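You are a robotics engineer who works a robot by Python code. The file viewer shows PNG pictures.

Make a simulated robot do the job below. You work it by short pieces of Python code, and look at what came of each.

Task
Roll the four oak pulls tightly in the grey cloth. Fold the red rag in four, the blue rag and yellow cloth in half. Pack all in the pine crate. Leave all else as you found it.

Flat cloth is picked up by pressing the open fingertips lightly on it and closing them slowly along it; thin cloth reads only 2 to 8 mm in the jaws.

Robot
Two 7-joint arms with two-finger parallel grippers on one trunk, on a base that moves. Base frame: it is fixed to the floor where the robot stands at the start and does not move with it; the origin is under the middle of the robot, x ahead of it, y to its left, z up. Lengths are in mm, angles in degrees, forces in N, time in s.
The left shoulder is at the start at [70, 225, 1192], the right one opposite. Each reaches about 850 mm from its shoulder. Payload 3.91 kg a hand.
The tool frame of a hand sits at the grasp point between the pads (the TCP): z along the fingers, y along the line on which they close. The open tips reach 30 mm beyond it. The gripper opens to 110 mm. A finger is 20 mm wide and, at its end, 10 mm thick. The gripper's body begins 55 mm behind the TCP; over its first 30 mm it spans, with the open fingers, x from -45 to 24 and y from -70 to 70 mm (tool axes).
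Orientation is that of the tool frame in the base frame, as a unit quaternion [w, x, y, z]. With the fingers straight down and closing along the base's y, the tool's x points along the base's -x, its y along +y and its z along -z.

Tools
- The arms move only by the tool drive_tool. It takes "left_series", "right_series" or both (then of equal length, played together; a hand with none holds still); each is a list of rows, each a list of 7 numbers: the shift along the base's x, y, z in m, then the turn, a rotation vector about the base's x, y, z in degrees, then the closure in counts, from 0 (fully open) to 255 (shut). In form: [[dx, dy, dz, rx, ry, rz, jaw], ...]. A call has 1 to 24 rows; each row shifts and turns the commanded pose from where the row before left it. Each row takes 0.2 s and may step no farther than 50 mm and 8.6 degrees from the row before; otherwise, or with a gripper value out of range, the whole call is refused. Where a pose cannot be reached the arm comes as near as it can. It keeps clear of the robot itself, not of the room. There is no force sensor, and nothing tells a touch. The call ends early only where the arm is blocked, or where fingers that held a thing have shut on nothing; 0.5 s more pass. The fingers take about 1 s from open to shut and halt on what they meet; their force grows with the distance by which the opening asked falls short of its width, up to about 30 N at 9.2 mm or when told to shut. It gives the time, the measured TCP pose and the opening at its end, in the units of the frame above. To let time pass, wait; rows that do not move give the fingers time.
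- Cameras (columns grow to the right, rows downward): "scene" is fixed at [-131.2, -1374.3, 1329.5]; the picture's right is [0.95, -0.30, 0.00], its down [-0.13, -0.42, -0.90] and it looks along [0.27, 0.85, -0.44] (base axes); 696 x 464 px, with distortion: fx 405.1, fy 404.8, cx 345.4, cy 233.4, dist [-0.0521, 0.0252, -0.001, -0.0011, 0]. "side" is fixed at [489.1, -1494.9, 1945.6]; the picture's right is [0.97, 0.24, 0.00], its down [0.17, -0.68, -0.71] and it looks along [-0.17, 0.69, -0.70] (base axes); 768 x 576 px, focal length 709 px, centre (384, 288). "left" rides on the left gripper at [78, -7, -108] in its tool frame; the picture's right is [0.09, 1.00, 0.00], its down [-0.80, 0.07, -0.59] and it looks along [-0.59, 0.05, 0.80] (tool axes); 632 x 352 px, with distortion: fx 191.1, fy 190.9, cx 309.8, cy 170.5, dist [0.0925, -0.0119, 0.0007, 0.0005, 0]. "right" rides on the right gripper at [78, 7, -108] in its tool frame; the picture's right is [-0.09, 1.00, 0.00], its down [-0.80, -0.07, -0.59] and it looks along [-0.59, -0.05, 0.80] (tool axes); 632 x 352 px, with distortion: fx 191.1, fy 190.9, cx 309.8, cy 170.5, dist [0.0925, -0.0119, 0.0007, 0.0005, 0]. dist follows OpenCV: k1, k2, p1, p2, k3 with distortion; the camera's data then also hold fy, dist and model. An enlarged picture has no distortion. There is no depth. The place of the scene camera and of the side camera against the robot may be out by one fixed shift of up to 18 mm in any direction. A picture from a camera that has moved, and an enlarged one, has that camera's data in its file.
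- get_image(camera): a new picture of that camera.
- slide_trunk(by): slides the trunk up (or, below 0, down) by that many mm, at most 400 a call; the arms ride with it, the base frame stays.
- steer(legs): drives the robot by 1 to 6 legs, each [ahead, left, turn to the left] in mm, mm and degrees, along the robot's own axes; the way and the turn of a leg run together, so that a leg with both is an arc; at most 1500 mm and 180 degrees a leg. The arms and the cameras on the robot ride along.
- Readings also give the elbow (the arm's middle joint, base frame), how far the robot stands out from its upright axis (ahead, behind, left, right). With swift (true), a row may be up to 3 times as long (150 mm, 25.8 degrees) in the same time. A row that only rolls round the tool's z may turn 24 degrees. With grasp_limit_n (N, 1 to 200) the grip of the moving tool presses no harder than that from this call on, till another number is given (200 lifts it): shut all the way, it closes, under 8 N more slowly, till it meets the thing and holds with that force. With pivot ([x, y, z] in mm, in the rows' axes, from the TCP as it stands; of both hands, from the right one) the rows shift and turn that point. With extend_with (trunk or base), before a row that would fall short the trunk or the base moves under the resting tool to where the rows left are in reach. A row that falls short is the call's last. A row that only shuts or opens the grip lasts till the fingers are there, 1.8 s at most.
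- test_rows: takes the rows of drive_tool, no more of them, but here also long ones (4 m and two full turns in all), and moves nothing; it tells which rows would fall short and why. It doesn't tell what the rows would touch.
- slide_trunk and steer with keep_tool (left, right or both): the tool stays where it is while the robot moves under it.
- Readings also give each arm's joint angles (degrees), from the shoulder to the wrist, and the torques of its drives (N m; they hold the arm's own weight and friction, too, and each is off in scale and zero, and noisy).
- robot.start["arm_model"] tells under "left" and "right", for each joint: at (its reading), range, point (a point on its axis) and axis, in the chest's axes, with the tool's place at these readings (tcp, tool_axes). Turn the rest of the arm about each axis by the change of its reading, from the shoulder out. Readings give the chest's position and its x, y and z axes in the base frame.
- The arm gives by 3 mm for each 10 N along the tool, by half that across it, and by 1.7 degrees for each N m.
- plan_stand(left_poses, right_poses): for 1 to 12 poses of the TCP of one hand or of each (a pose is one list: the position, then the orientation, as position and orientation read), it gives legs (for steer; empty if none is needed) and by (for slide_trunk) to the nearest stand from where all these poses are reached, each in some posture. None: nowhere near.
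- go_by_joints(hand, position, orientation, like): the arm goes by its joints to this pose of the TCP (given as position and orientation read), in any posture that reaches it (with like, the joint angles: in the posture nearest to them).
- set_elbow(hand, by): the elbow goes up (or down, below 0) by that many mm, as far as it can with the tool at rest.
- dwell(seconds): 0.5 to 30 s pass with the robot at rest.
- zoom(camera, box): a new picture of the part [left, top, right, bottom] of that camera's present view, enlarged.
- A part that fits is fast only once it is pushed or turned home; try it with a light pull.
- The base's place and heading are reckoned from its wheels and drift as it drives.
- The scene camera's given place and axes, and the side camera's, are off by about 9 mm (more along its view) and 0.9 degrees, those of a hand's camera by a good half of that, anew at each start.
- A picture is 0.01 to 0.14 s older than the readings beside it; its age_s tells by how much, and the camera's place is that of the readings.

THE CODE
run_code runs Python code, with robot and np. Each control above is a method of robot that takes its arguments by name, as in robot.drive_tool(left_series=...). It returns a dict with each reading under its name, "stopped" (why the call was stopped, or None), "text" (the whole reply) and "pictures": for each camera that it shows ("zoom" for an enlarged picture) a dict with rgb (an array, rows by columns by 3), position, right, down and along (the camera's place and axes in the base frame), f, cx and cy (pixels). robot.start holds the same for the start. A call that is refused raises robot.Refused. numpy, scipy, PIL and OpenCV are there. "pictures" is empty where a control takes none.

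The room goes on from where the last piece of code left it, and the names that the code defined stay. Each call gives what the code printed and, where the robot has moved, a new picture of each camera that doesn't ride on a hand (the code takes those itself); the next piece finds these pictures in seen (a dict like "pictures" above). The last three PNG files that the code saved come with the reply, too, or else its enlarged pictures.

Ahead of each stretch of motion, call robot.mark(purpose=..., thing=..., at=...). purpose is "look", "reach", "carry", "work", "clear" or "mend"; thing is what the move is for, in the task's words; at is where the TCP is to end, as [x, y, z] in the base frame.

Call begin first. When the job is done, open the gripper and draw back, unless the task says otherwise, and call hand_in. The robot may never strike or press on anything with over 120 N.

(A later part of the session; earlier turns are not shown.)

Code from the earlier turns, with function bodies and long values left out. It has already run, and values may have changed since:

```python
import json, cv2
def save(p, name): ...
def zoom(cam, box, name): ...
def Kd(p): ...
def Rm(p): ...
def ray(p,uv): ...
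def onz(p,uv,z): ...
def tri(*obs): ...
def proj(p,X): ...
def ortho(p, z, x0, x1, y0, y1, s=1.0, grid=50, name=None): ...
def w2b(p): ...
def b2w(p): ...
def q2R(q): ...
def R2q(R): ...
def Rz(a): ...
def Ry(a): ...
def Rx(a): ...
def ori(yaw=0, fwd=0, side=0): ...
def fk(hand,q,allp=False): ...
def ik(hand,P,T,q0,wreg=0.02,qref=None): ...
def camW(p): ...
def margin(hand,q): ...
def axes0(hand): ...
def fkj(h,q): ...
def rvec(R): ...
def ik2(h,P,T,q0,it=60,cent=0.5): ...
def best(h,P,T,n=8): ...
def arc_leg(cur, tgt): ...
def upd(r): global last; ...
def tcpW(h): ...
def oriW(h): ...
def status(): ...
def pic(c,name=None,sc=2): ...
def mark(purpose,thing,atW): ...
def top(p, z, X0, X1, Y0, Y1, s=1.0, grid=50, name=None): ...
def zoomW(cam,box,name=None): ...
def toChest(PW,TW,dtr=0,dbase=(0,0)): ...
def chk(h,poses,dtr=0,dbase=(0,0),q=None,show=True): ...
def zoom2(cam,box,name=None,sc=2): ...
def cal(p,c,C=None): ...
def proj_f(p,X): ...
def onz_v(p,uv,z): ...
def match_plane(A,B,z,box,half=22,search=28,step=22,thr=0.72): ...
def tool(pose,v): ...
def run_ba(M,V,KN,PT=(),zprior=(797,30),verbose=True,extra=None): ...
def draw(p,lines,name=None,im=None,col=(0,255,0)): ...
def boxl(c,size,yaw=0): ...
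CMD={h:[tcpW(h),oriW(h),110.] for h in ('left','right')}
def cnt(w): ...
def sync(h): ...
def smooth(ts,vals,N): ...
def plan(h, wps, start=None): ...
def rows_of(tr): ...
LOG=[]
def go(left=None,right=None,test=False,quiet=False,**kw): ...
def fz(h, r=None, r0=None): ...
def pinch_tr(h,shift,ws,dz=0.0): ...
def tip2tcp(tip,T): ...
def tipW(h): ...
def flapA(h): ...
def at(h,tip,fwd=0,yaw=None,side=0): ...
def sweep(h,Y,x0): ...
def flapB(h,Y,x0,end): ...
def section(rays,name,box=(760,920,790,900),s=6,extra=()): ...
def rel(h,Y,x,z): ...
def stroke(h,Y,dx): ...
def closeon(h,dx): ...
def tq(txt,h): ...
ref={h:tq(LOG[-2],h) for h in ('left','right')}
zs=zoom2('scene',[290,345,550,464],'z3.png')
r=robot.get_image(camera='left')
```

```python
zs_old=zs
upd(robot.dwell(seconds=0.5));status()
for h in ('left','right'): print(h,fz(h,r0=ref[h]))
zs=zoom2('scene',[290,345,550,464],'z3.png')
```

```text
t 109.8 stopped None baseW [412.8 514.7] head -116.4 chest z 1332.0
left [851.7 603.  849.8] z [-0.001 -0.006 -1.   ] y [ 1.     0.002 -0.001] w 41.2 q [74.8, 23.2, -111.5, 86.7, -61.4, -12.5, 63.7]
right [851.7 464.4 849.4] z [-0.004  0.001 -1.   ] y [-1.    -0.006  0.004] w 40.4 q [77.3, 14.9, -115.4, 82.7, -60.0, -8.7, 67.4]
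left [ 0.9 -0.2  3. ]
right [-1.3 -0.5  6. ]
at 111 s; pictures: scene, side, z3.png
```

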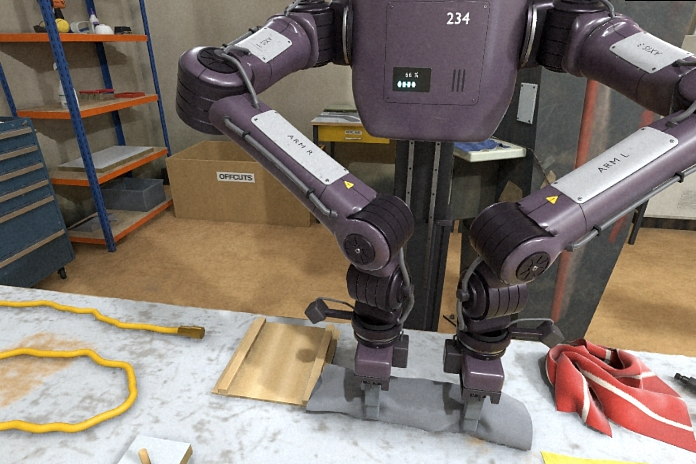

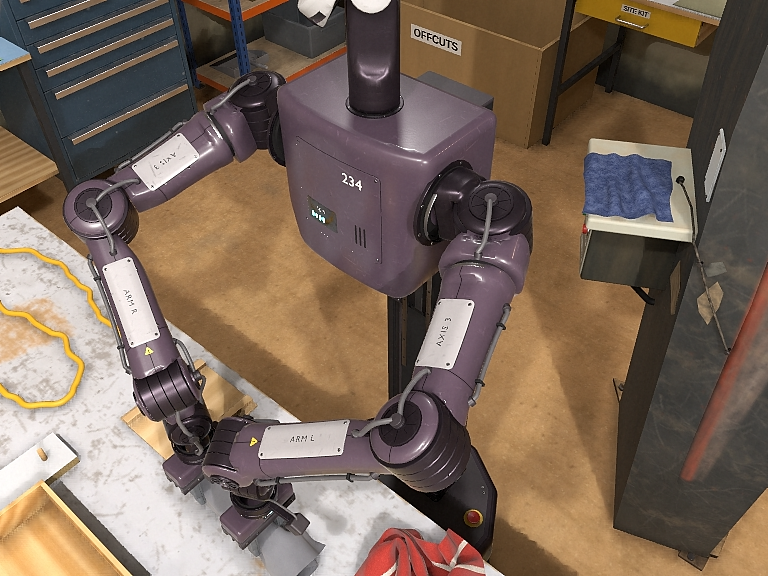

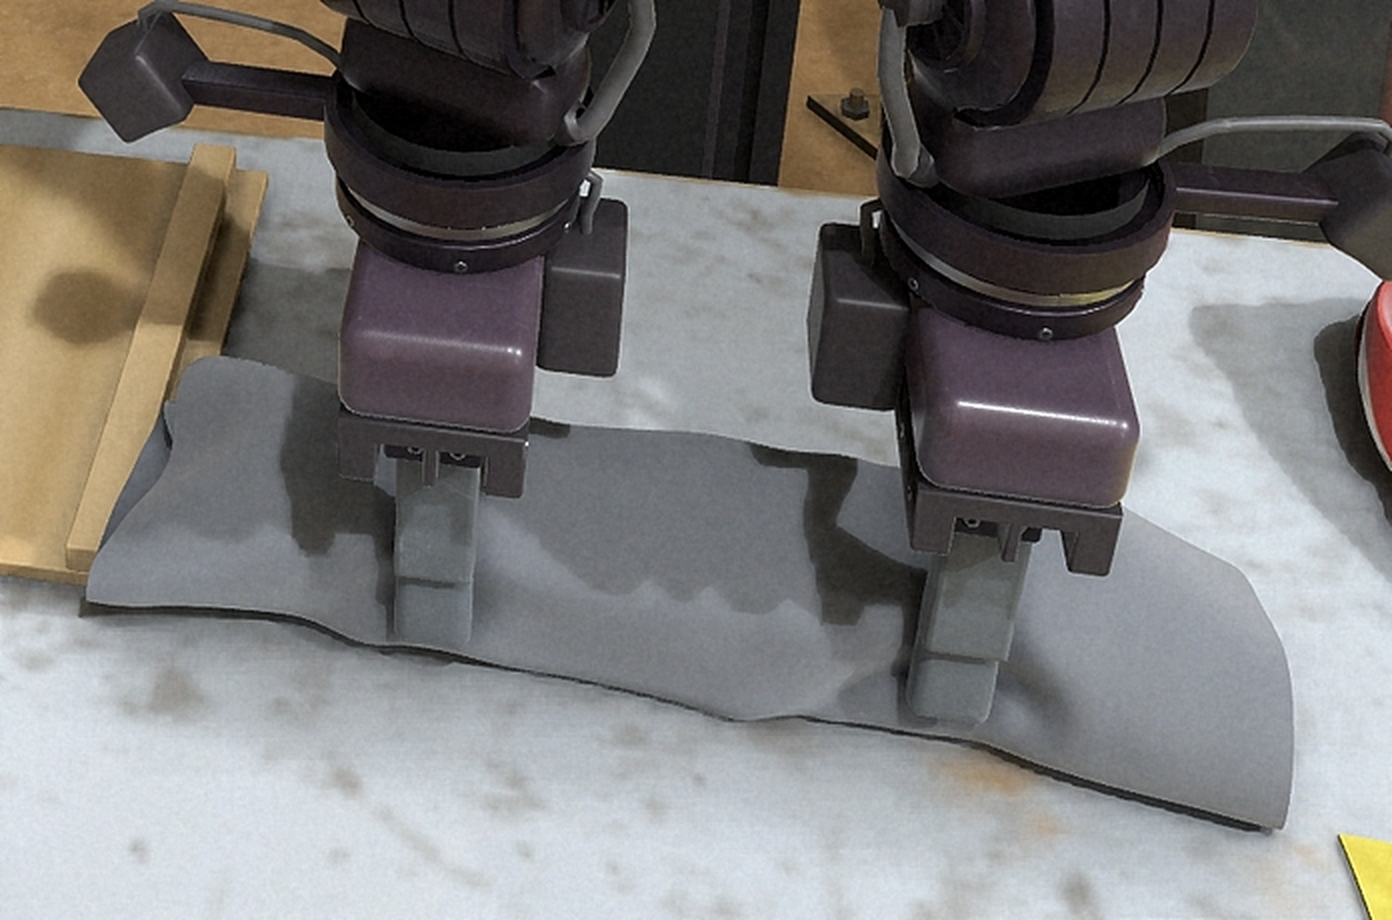

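```python
mark('mend','grey cloth',[851,463,835])
go(left=[(1,None,None,55)],right=[(1,None,None,55)],grasp_limit_n=8)
zs1=zoom2('scene',[290,345,550,464],'z1.png')
go(left=[(4,[853,601.5,834.5],None,55)],right=[(4,[852,463,835],None,55)])
for h in ('left','right'): print(h,fz(h,r0=ref[h]))
zl=zoom2('left',[130,0,490,200],'z2.png');zs=zoom2('scene',[290,345,550,464],'z3.png')
```

```text
left t 116.7 [850.6 603.8 848. ] off [-2.2  2.3  0.5] rot [-0.4  0.   0.1] w 55.2 q [75, 23, -112, 87, -61, -13, 64] tq [16.71, 0.18, 8.62, 0.72, -0.05, -0.1, 0.0]
right t 116.7 [851.8 463.8 847.6] off [0.  0.8 0.1] rot [-0.1 -0.  -0. ] w 54.4 q [77, 15, -116, 83, -60, -9, 68] tq [22.77, -0.01, 6.76, 1.46, 0.02, 0.0, -0.04]
left t 117.8 [850.5 603.  834.5] off [-2.5  1.5  0. ] rot [-0.2  0.1  0.1] w 55.2 q [73, 22, -112, 85, -60, -13, 62] tq [15.99, 0.48, 8.59, 1.3, 0.1, -0.17, 0.07]
right t 117.8 [851.9 463.7 835.5] off [-0.1  0.7  0.5] rot [-0.1 -0.  -0. ] w 54.4 q [76, 14, -116, 81, -59, -10, 67] tq [22.2, -0.32, 6.78, 1.53, -0.03, 0.02, -0.08]
left [ 0.3 -0.1  0.2]
right [ 0.1 -0.4  0.3]
at 118 s; pictures: scene, side, z1.png, z2.png, z3.png
```

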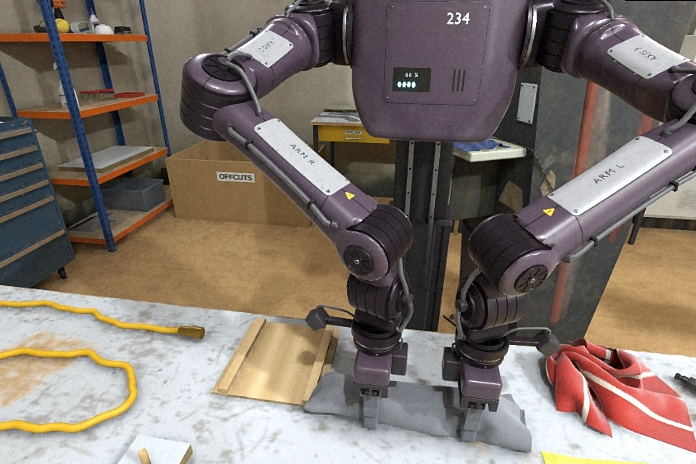

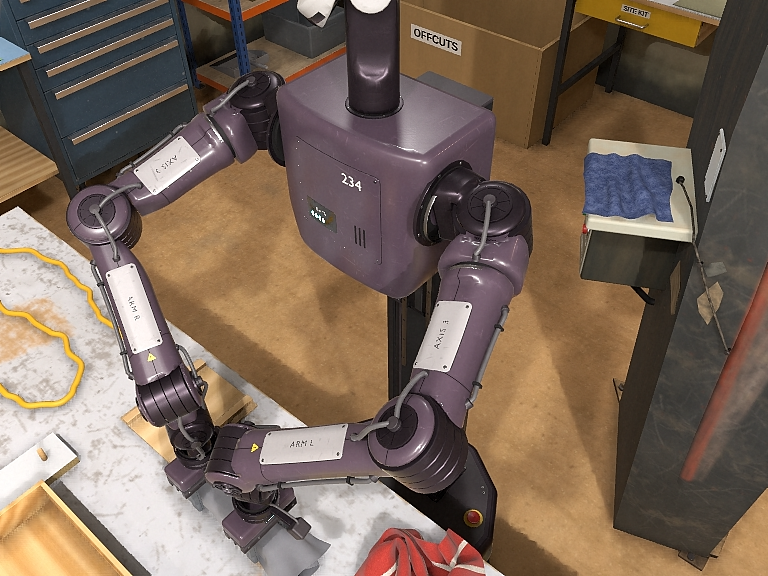

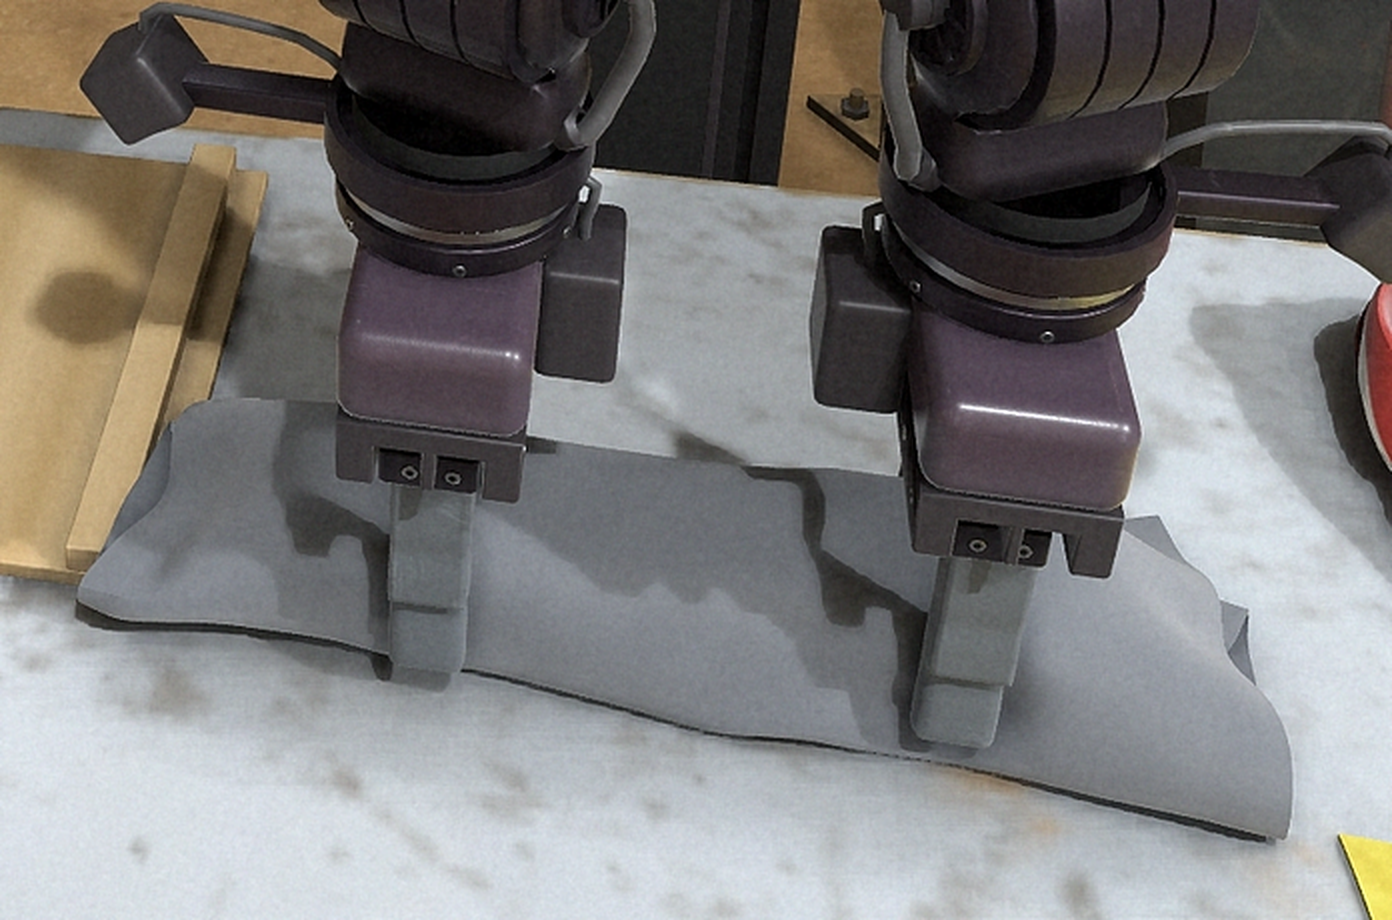

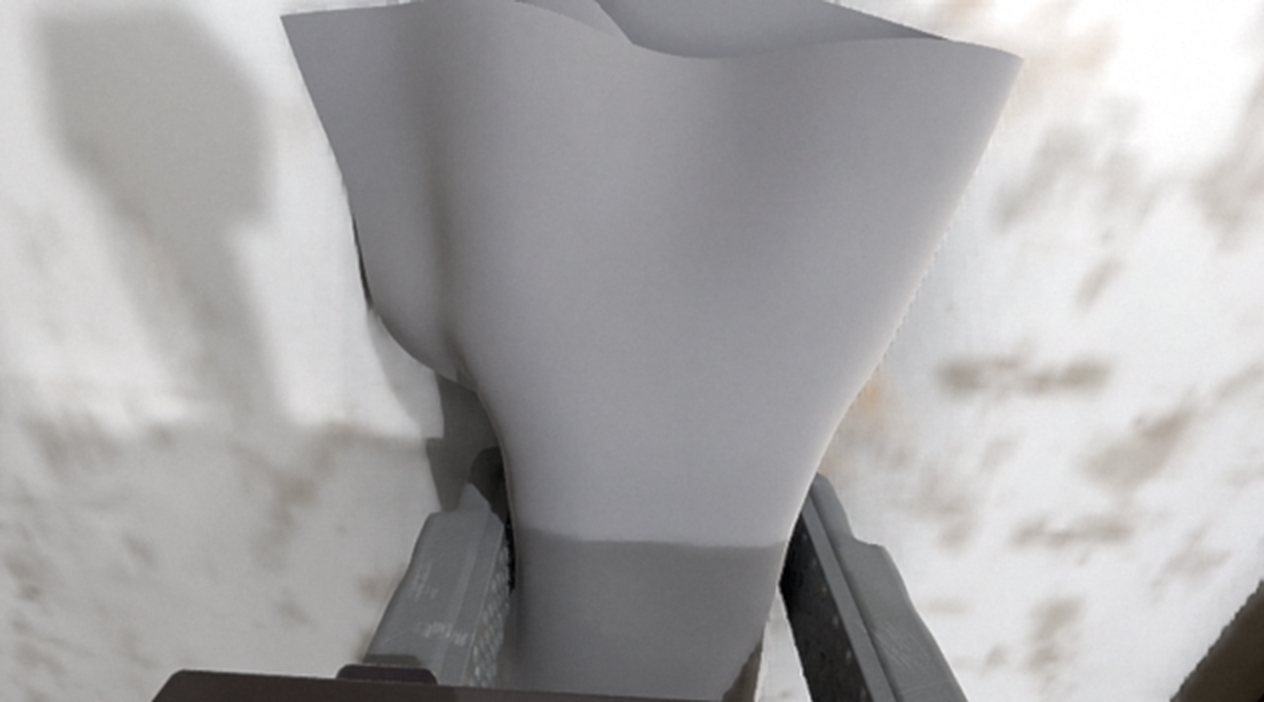

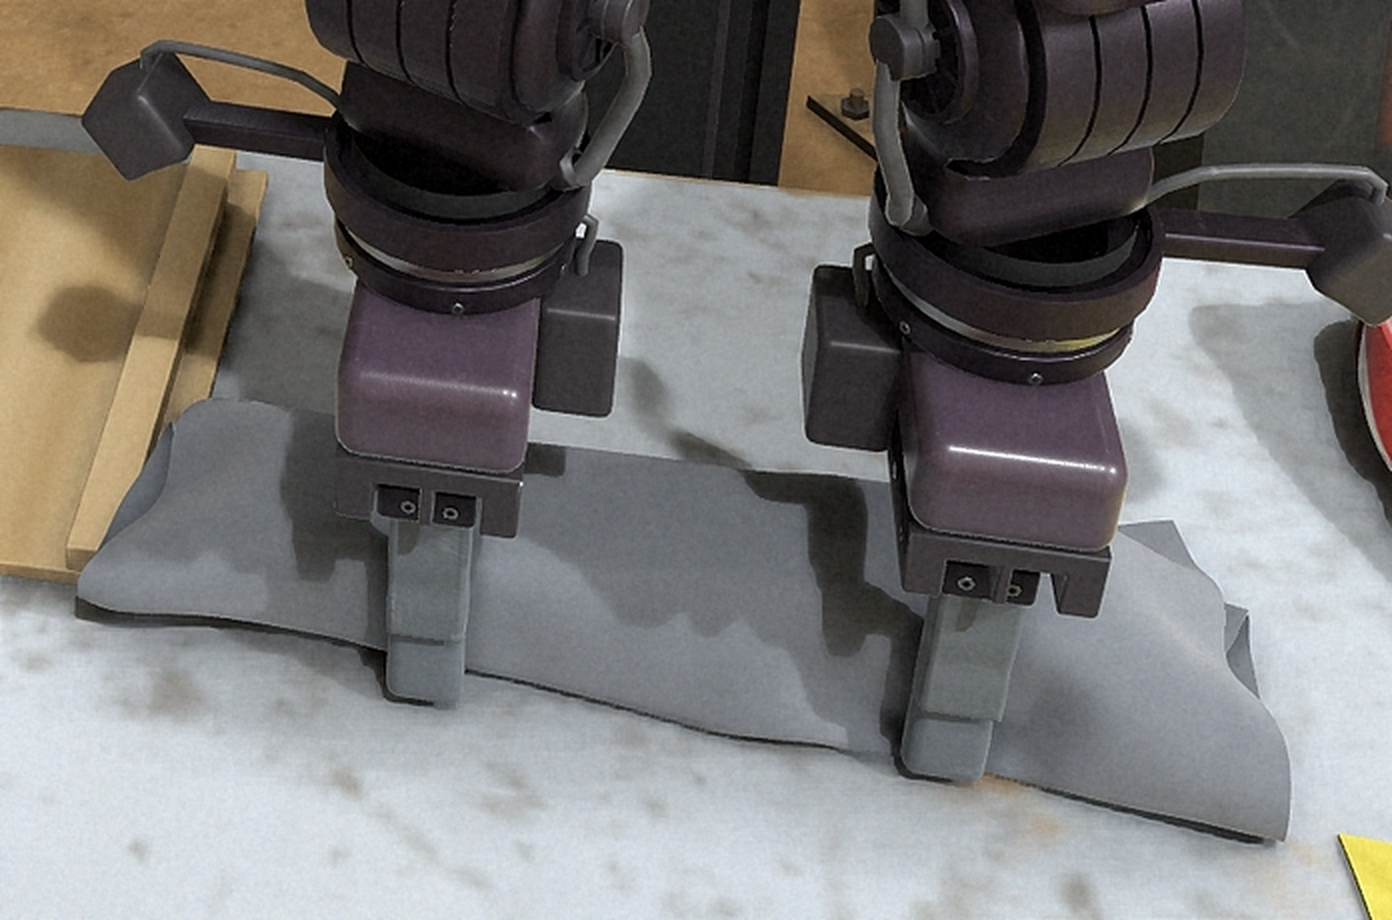

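```python
status(); print({h:(np.round(CMD[h][0],1),CMD[h][2]) for h in CMD})
zl=zoom2('left',[130,0,490,200],'z1.png');zr=zoom2('right',[130,0,490,200],'z2.png');zd=zoom2('side',[150,420,370,576],'z3.png')
```

```text
t 117.8 stopped None baseW [412.8 514.7] head -116.4 chest z 1332.0
left [850.5 603.  834.5] z [-0.001 -0.004 -1.   ] y [ 1.     0.002 -0.001] w 55.2 q [73.2, 22.4, -112.1, 84.7, -59.8, -13.0, 62.5]
right [851.9 463.7 835.5] z [ 0.    -0.002 -1.   ] y [-1.     0.001 -0.   ] w 54.4 q [75.7, 14.1, -116.1, 80.8, -58.8, -9.5, 66.8]
{'left': (array([853. , 601.5, 834.5]), np.float64(55.0)), 'right': (array([852., 463., 835.]), np.float64(55.0))}
at 118 s; pictures: z1.png, z2.png, z3.png
```

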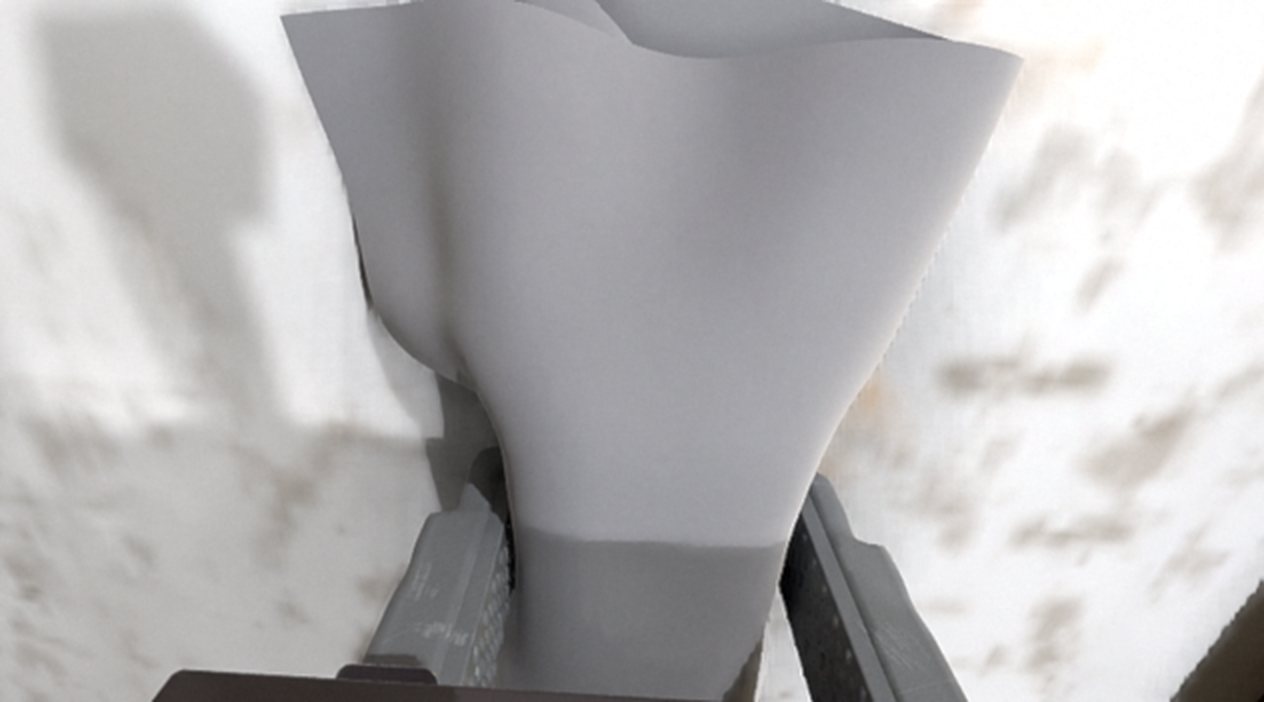

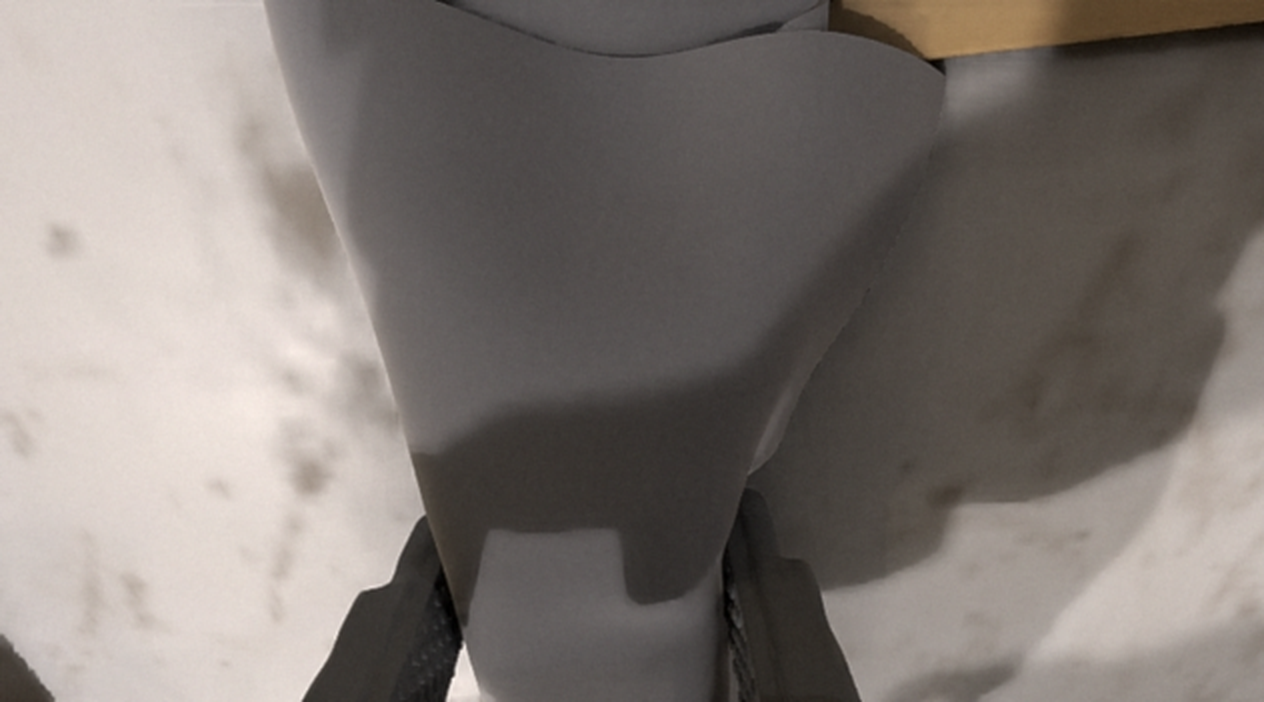

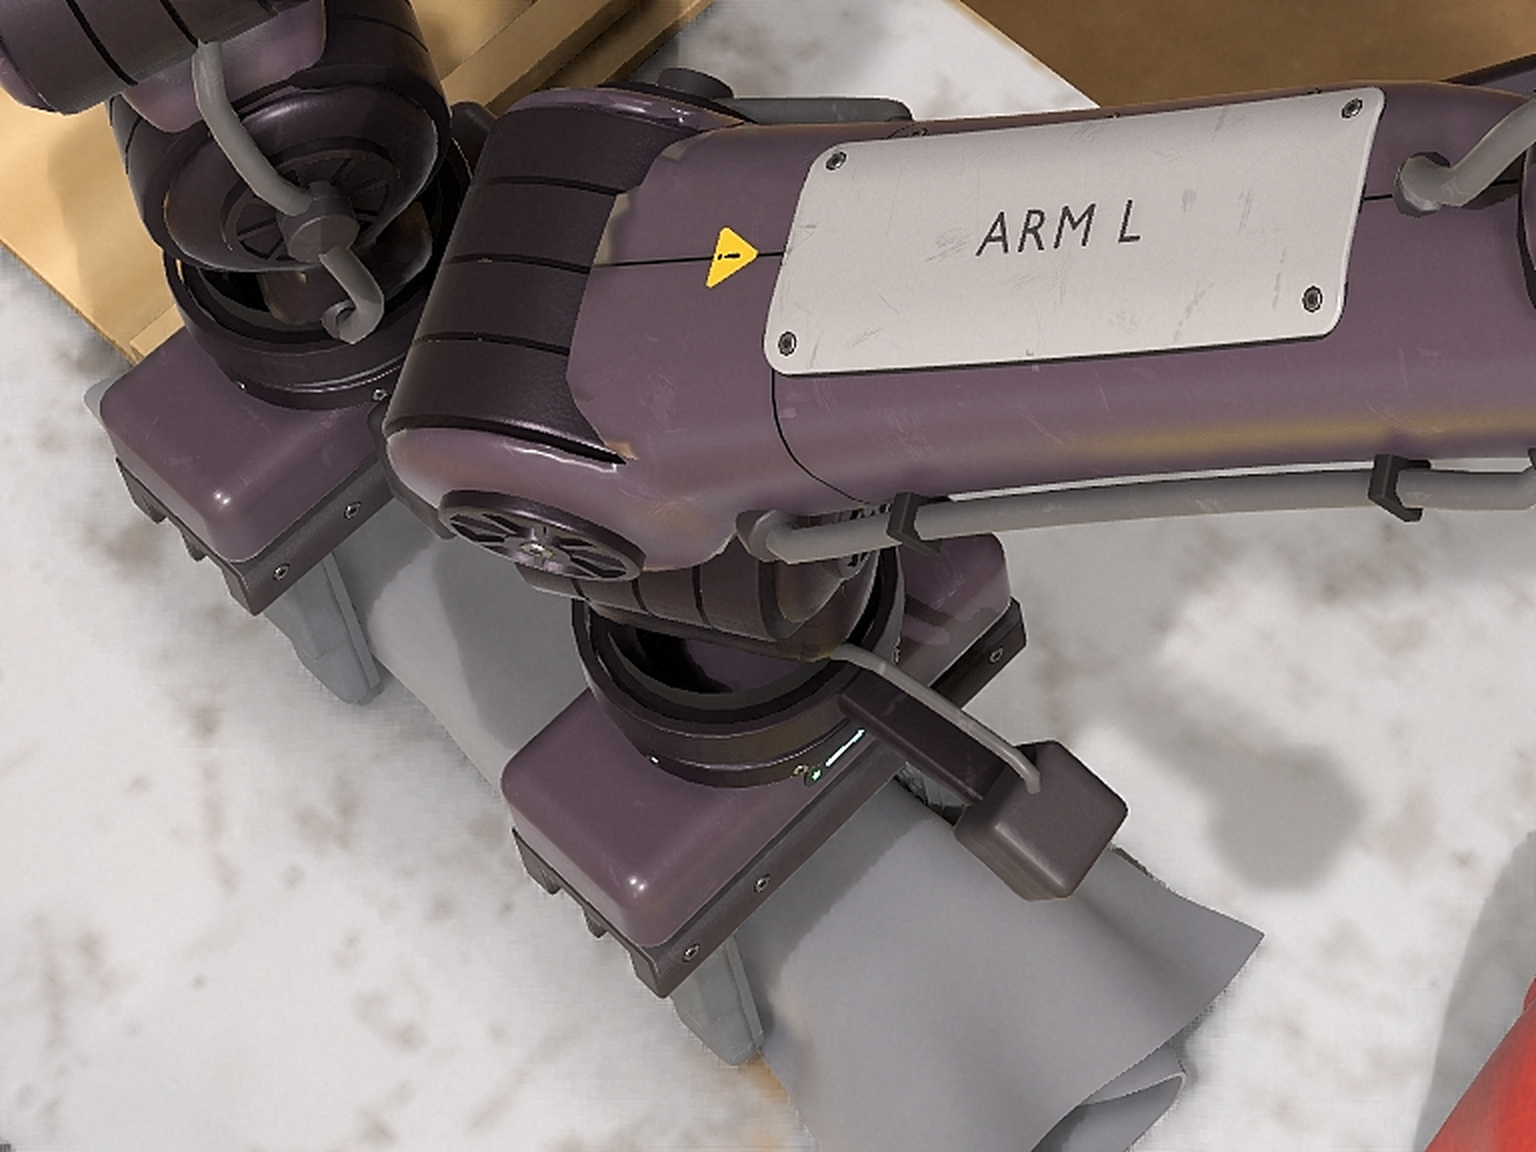

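```python
mark('work','grey cloth',[852,463,850])
go(left=[(1,None,None,0),(3,CMD['left'][0]+[0,0,15],None,0)],right=[(1,None,None,0),(3,CMD['right'][0]+[0,0,15],None,0)],grasp_limit_n=7)
for h in ('left','right'): print(h,fz(h,r0=ref[h]))
print(last['chest position'])
zs=zoom2('scene',[290,345,550,464],'z3.png')
```

```text
left t 120.3 [851.5 603.1 849.1] off [-1.5  1.6 -0.4] rot [0.1 0.2 0.1] w 44.8 q [74, 23, -111, 86, -62, -13, 64] tq [16.89, 0.61, 8.77, 2.07, -0.48, -0.03, 0.04]
right t 120.3 [851.7 463.8 849.7] off [-0.3  0.8 -0.3] rot [ 0.  -0.   0.2] w 45.2 q [77, 15, -115, 83, -60, -9, 68] tq [24.44, 0.64, 6.97, 1.15, -0.22, -0.38, 0.16]
left [ 2.5 -1.6 -4.9]
right [-0.8  1.8 -4.1]
[286.5, -603.1, 1331.8]
at 120 s; pictures: scene, side, z3.png
```

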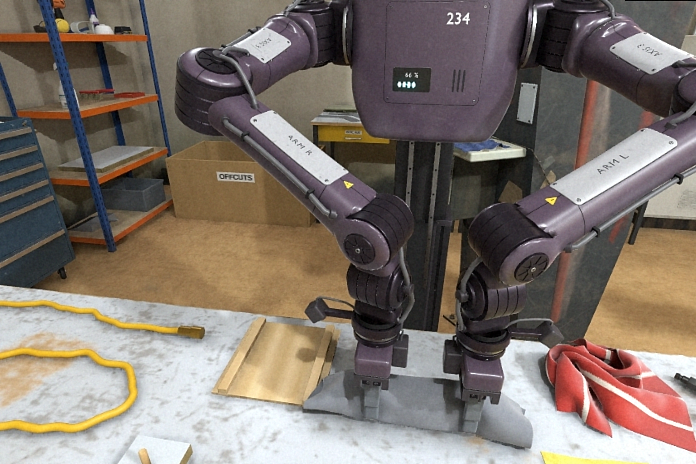

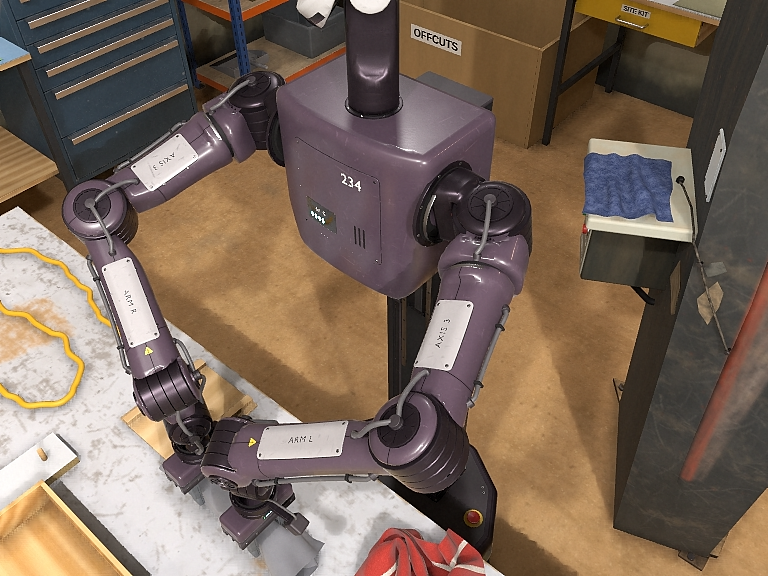

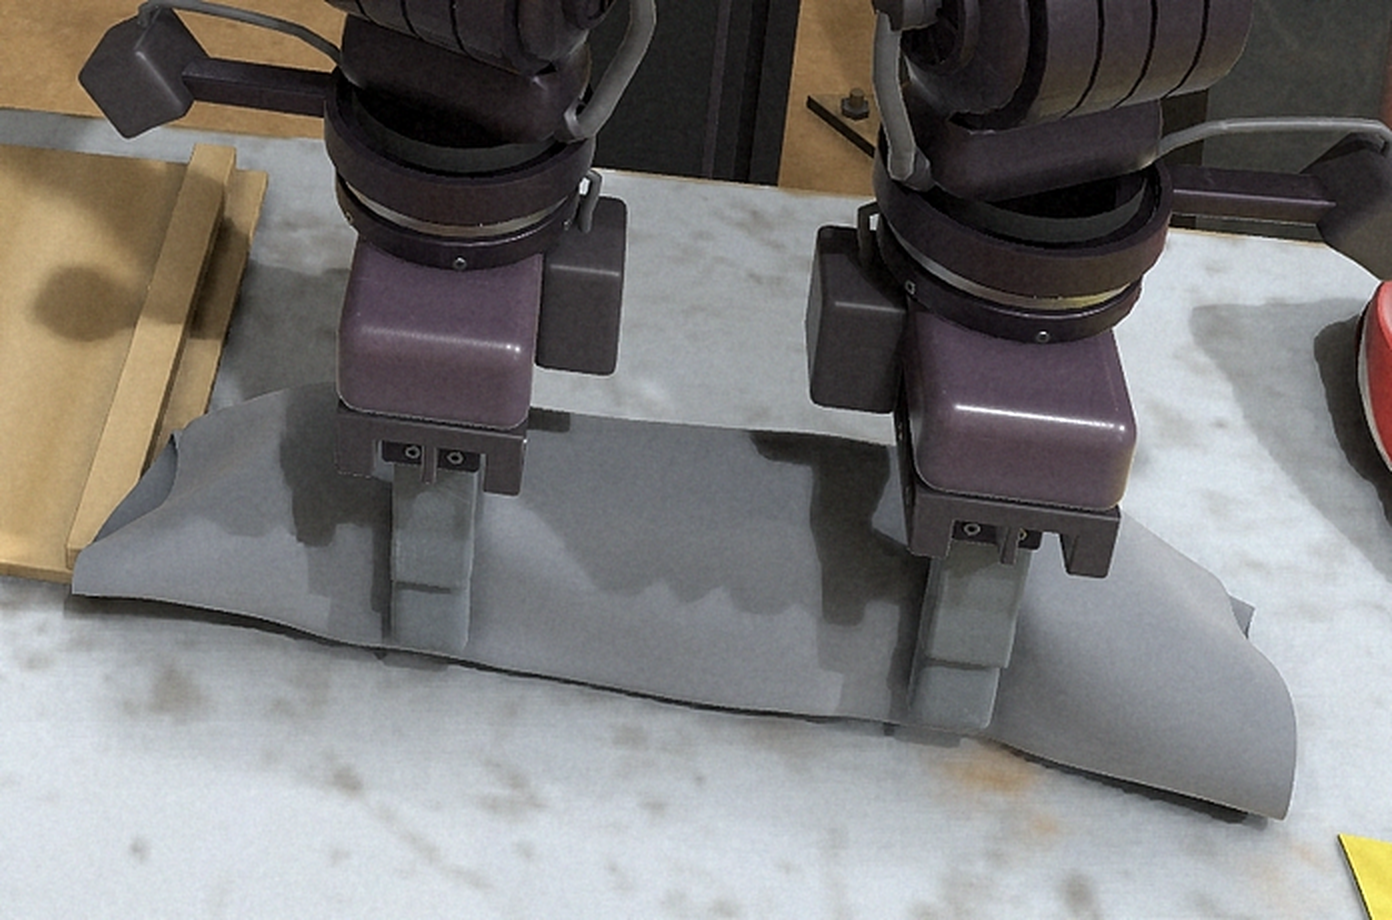

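```python
zl=zoom2('left',[130,0,490,200],'z1.png');zr=zoom2('right',[130,0,490,200],'z2.png');zd=zoom2('side',[220,470,370,576],'z3.png')
```

```text
at 120 s; pictures: z1.png, z2.png, z3.png
```

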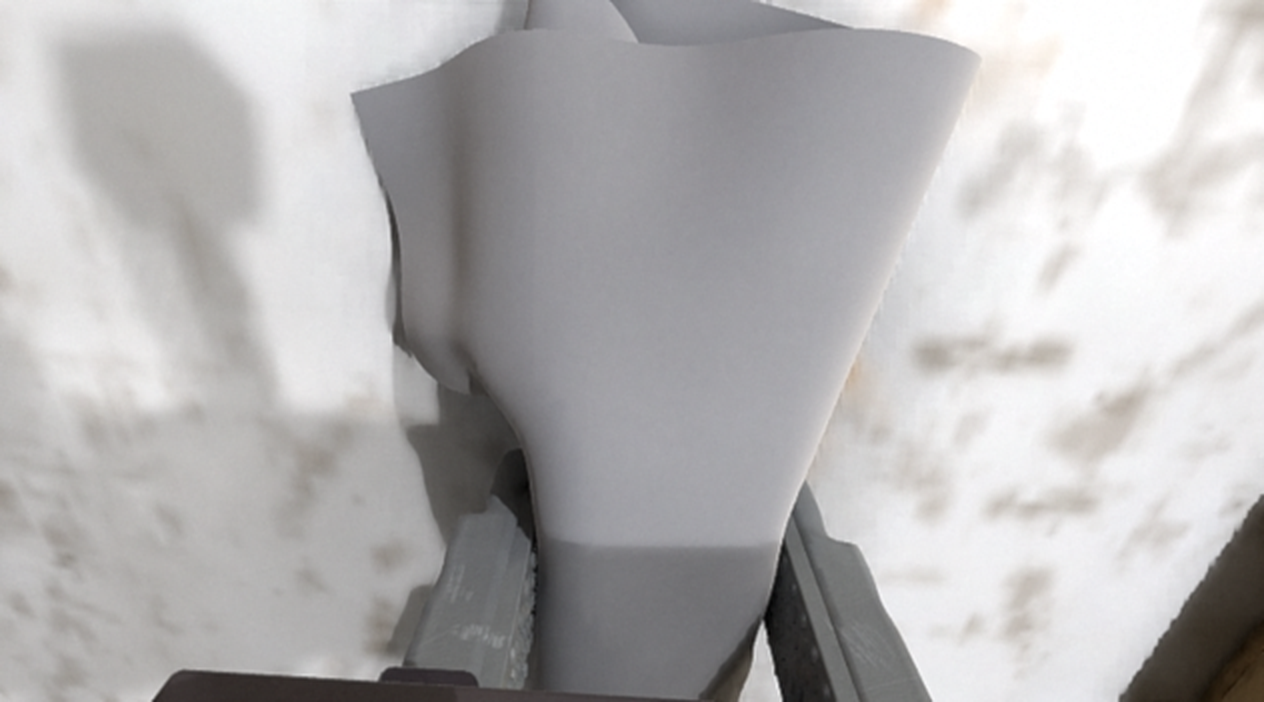

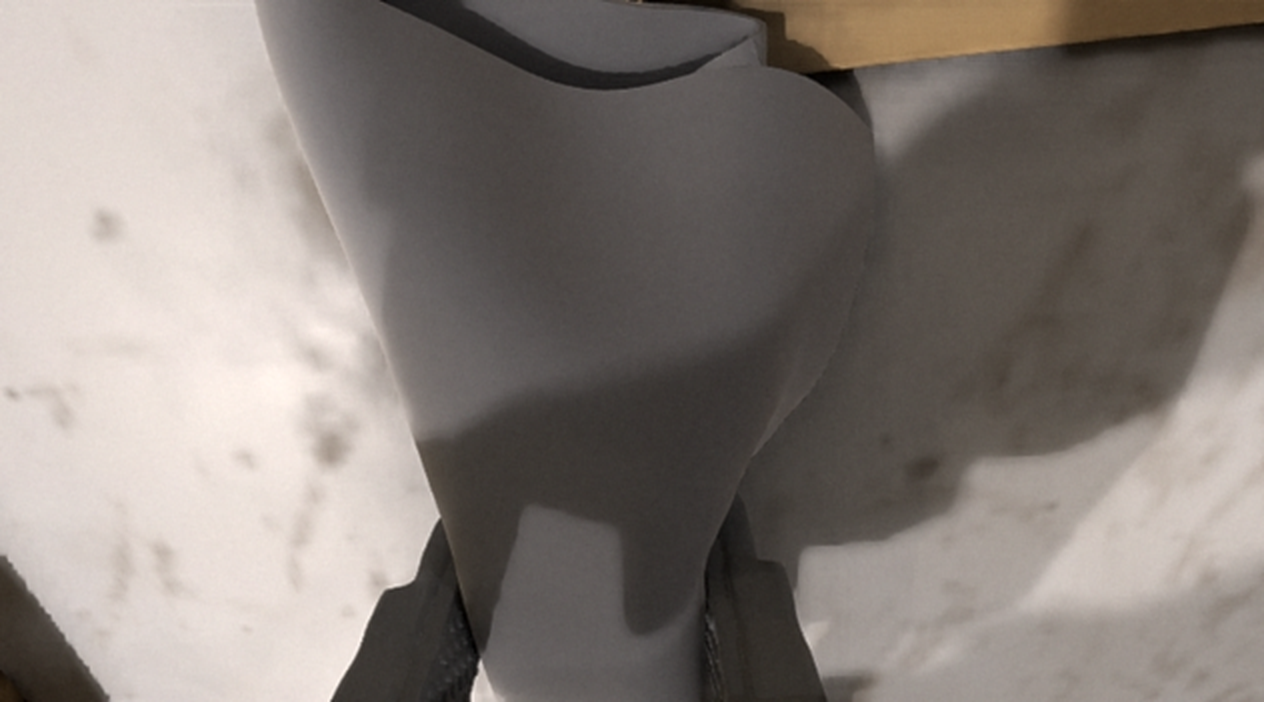

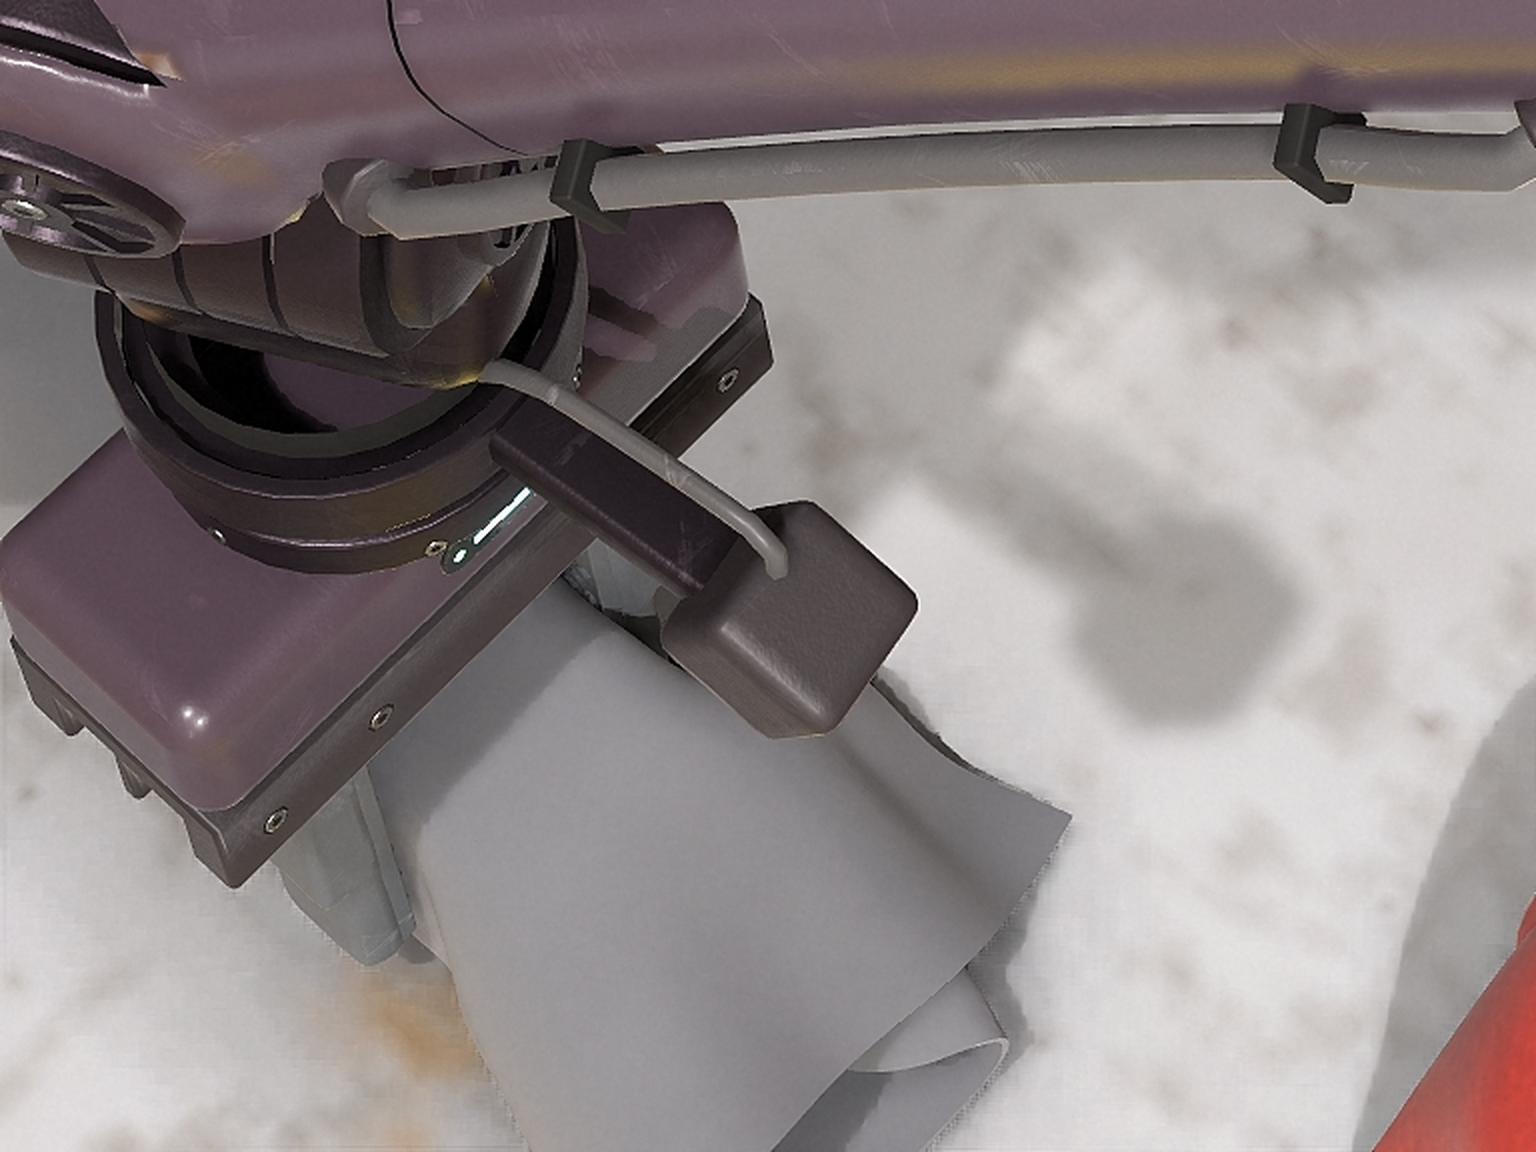

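```python
cl,cr,cs,cd=cal(zl,'left'),cal(zr,'right'),cal(zs,'scene'),cal(zd,'side')
section([(cl,(540,660),(255,0,0)),(cl,(760,660),(255,0,0)),(cs,(700,701),(0,150,0)),(cs,(700,427),(0,150,0)),(cs,(880,720),(0,200,200)),(cs,(870,441),(0,200,200)),(cs,(520,668),(200,0,200)),(cs,(560,411),(200,0,200))],'o1.png',extra=[((831.5,816),(871.5,856))])
def rot_about(h,c0,c1,fwd,n):
    P,T,w=CMD[h];out=[]
    for s in np.linspace(0,1,4)[1:]:
        R=Ry(-fwd*s);c=np.array(c0)+(np.array(c1)-np.array(c0))*s
        cc=np.array([c0[0],P[1],c0[1]]);c2=np.array([c[0],P[1],c[1]])
        out.append((n,c2+R@(P-cc),R@T,None))
    return out
wl=rot_about('left',(852,836),(852,850),60,3);wr=rot_about('right',(852,836),(852,850),60,3)
go(left=wl,right=wr,test=True)
```

```text
(540, 660) Y at z820 552
(760, 660) Y at z820 557
(700, 701) Y at z820 538
(700, 427) Y at z820 537
(880, 720) Y at z820 584
(870, 441) Y at z820 588
(520, 668) Y at z820 489
(560, 411) Y at z820 494
left rows 9 max step 2.4 mm 7.9 deg
right rows 9 max step 2.4 mm 7.9 deg
  own ik left min margin 0 max err 38.8 [  77.   11. -147.  103.    0.  -83.   58.]
  own ik right min margin 3 max err 0.0 [  74.    8. -144.  100.   -9.  -83.   62.]
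every row is in reach
at 120 s; pictures: scene, side, o1.png
```

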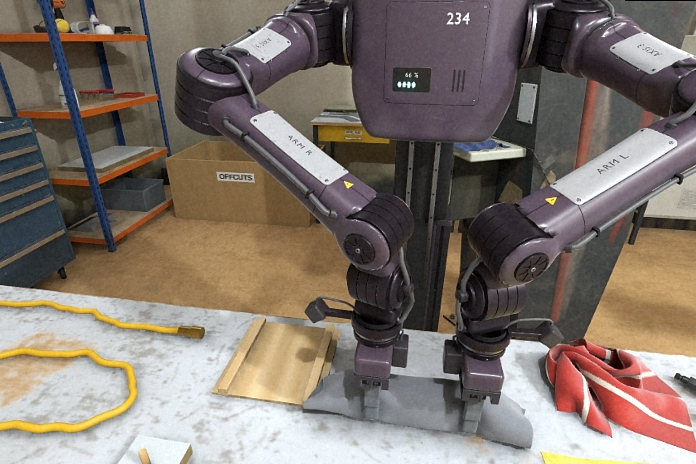

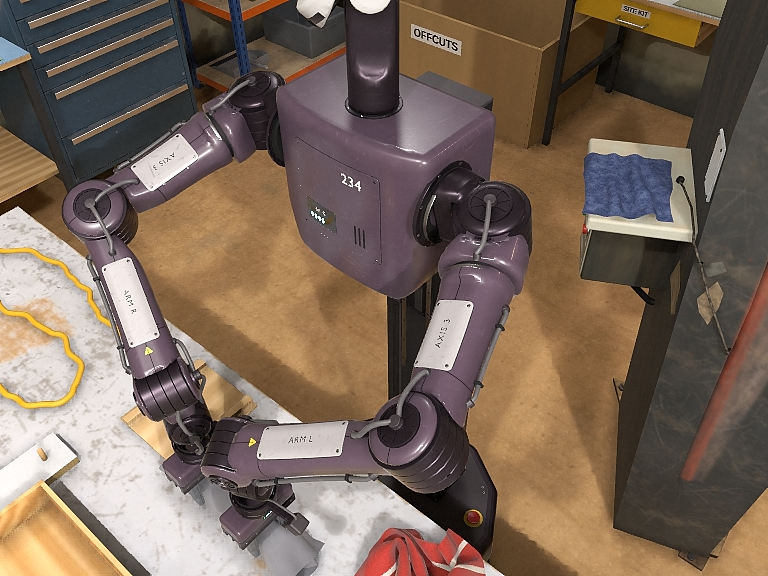

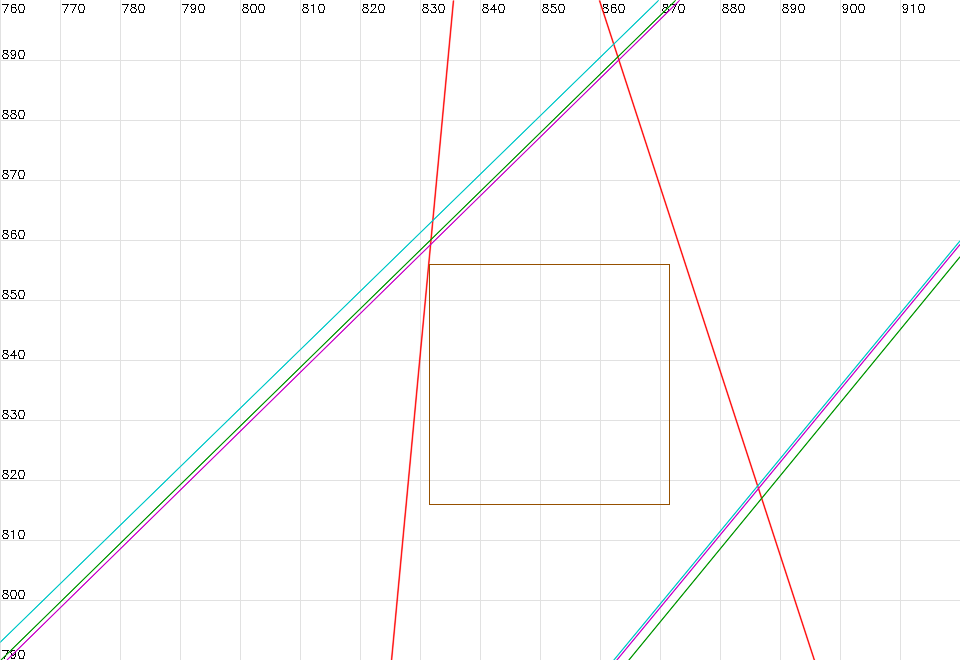

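```python
mark('mend','grey cloth',[836,463,835.5])
go(left=[(3,[841,601.5,840],None,0),(2,[837,601.5,835],None,0),(1,None,None,66)],right=[(3,[840,463,840.5],None,0),(2,[836,463,835.5],None,0),(1,None,None,57)])
mark('mend','grey cloth',at('left',[780,565,850],50)[0])
wl=[(4,*at('left',[835,601,862],0),66),(4,*at('left',[800,580,868],28),40),(3,*at('left',[778,565,852],50),26)]
go(left=wl,test=True)
go(left=wl)
zl=zoom2('left',[160,0,460,200],'z1.png');zs=zoom2('scene',[290,345,550,464],'z2.png');zd=zoom2('side',[150,420,370,576],'z3.png')
```

```text
left t 123.2 [835.1 602.9 835.7] off [-1.9  1.4  0.7] rot [0.1 0.1 0.1] w 66.0 q [73, 23, -112, 88, -60, -15, 64] tq [16.47, 0.71, 8.71, 1.99, -0.03, -0.03, 0.11]
right t 123.2 [836.3 463.9 835.2] off [ 0.3  0.9 -0.3] rot [-0.1 -0.1  0.2] w 56.8 q [75, 15, -116, 84, -59, -12, 68] tq [21.23, -0.42, 6.5, 1.92, 0.07, 0.09, -0.09]
left rows 11 max step 18.7 mm 9.2 deg
  own ik left min margin 15 max err 0.0 [  60.   17. -122.  109.  -57.  -90.   87.]
every row is in reach
Traceback (most recent call last):
  File "code57", line 7, in <module>
    go(left=wl)
    ~~^^^^^^^^^
  File "code19", line 32, in go
    else: assert kw.get('swift') or (ms<=50 and mr<=8.6),(h,ms,mr)
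                 ^^^^^^^^^^^^^^^^^^^^^^^^^^^^^^^^^^^^^^^
AssertionError: ('left', np.float64(18.698853200319174), np.float64(9.176829268292684))
at 123 s; pictures: scene, side
```

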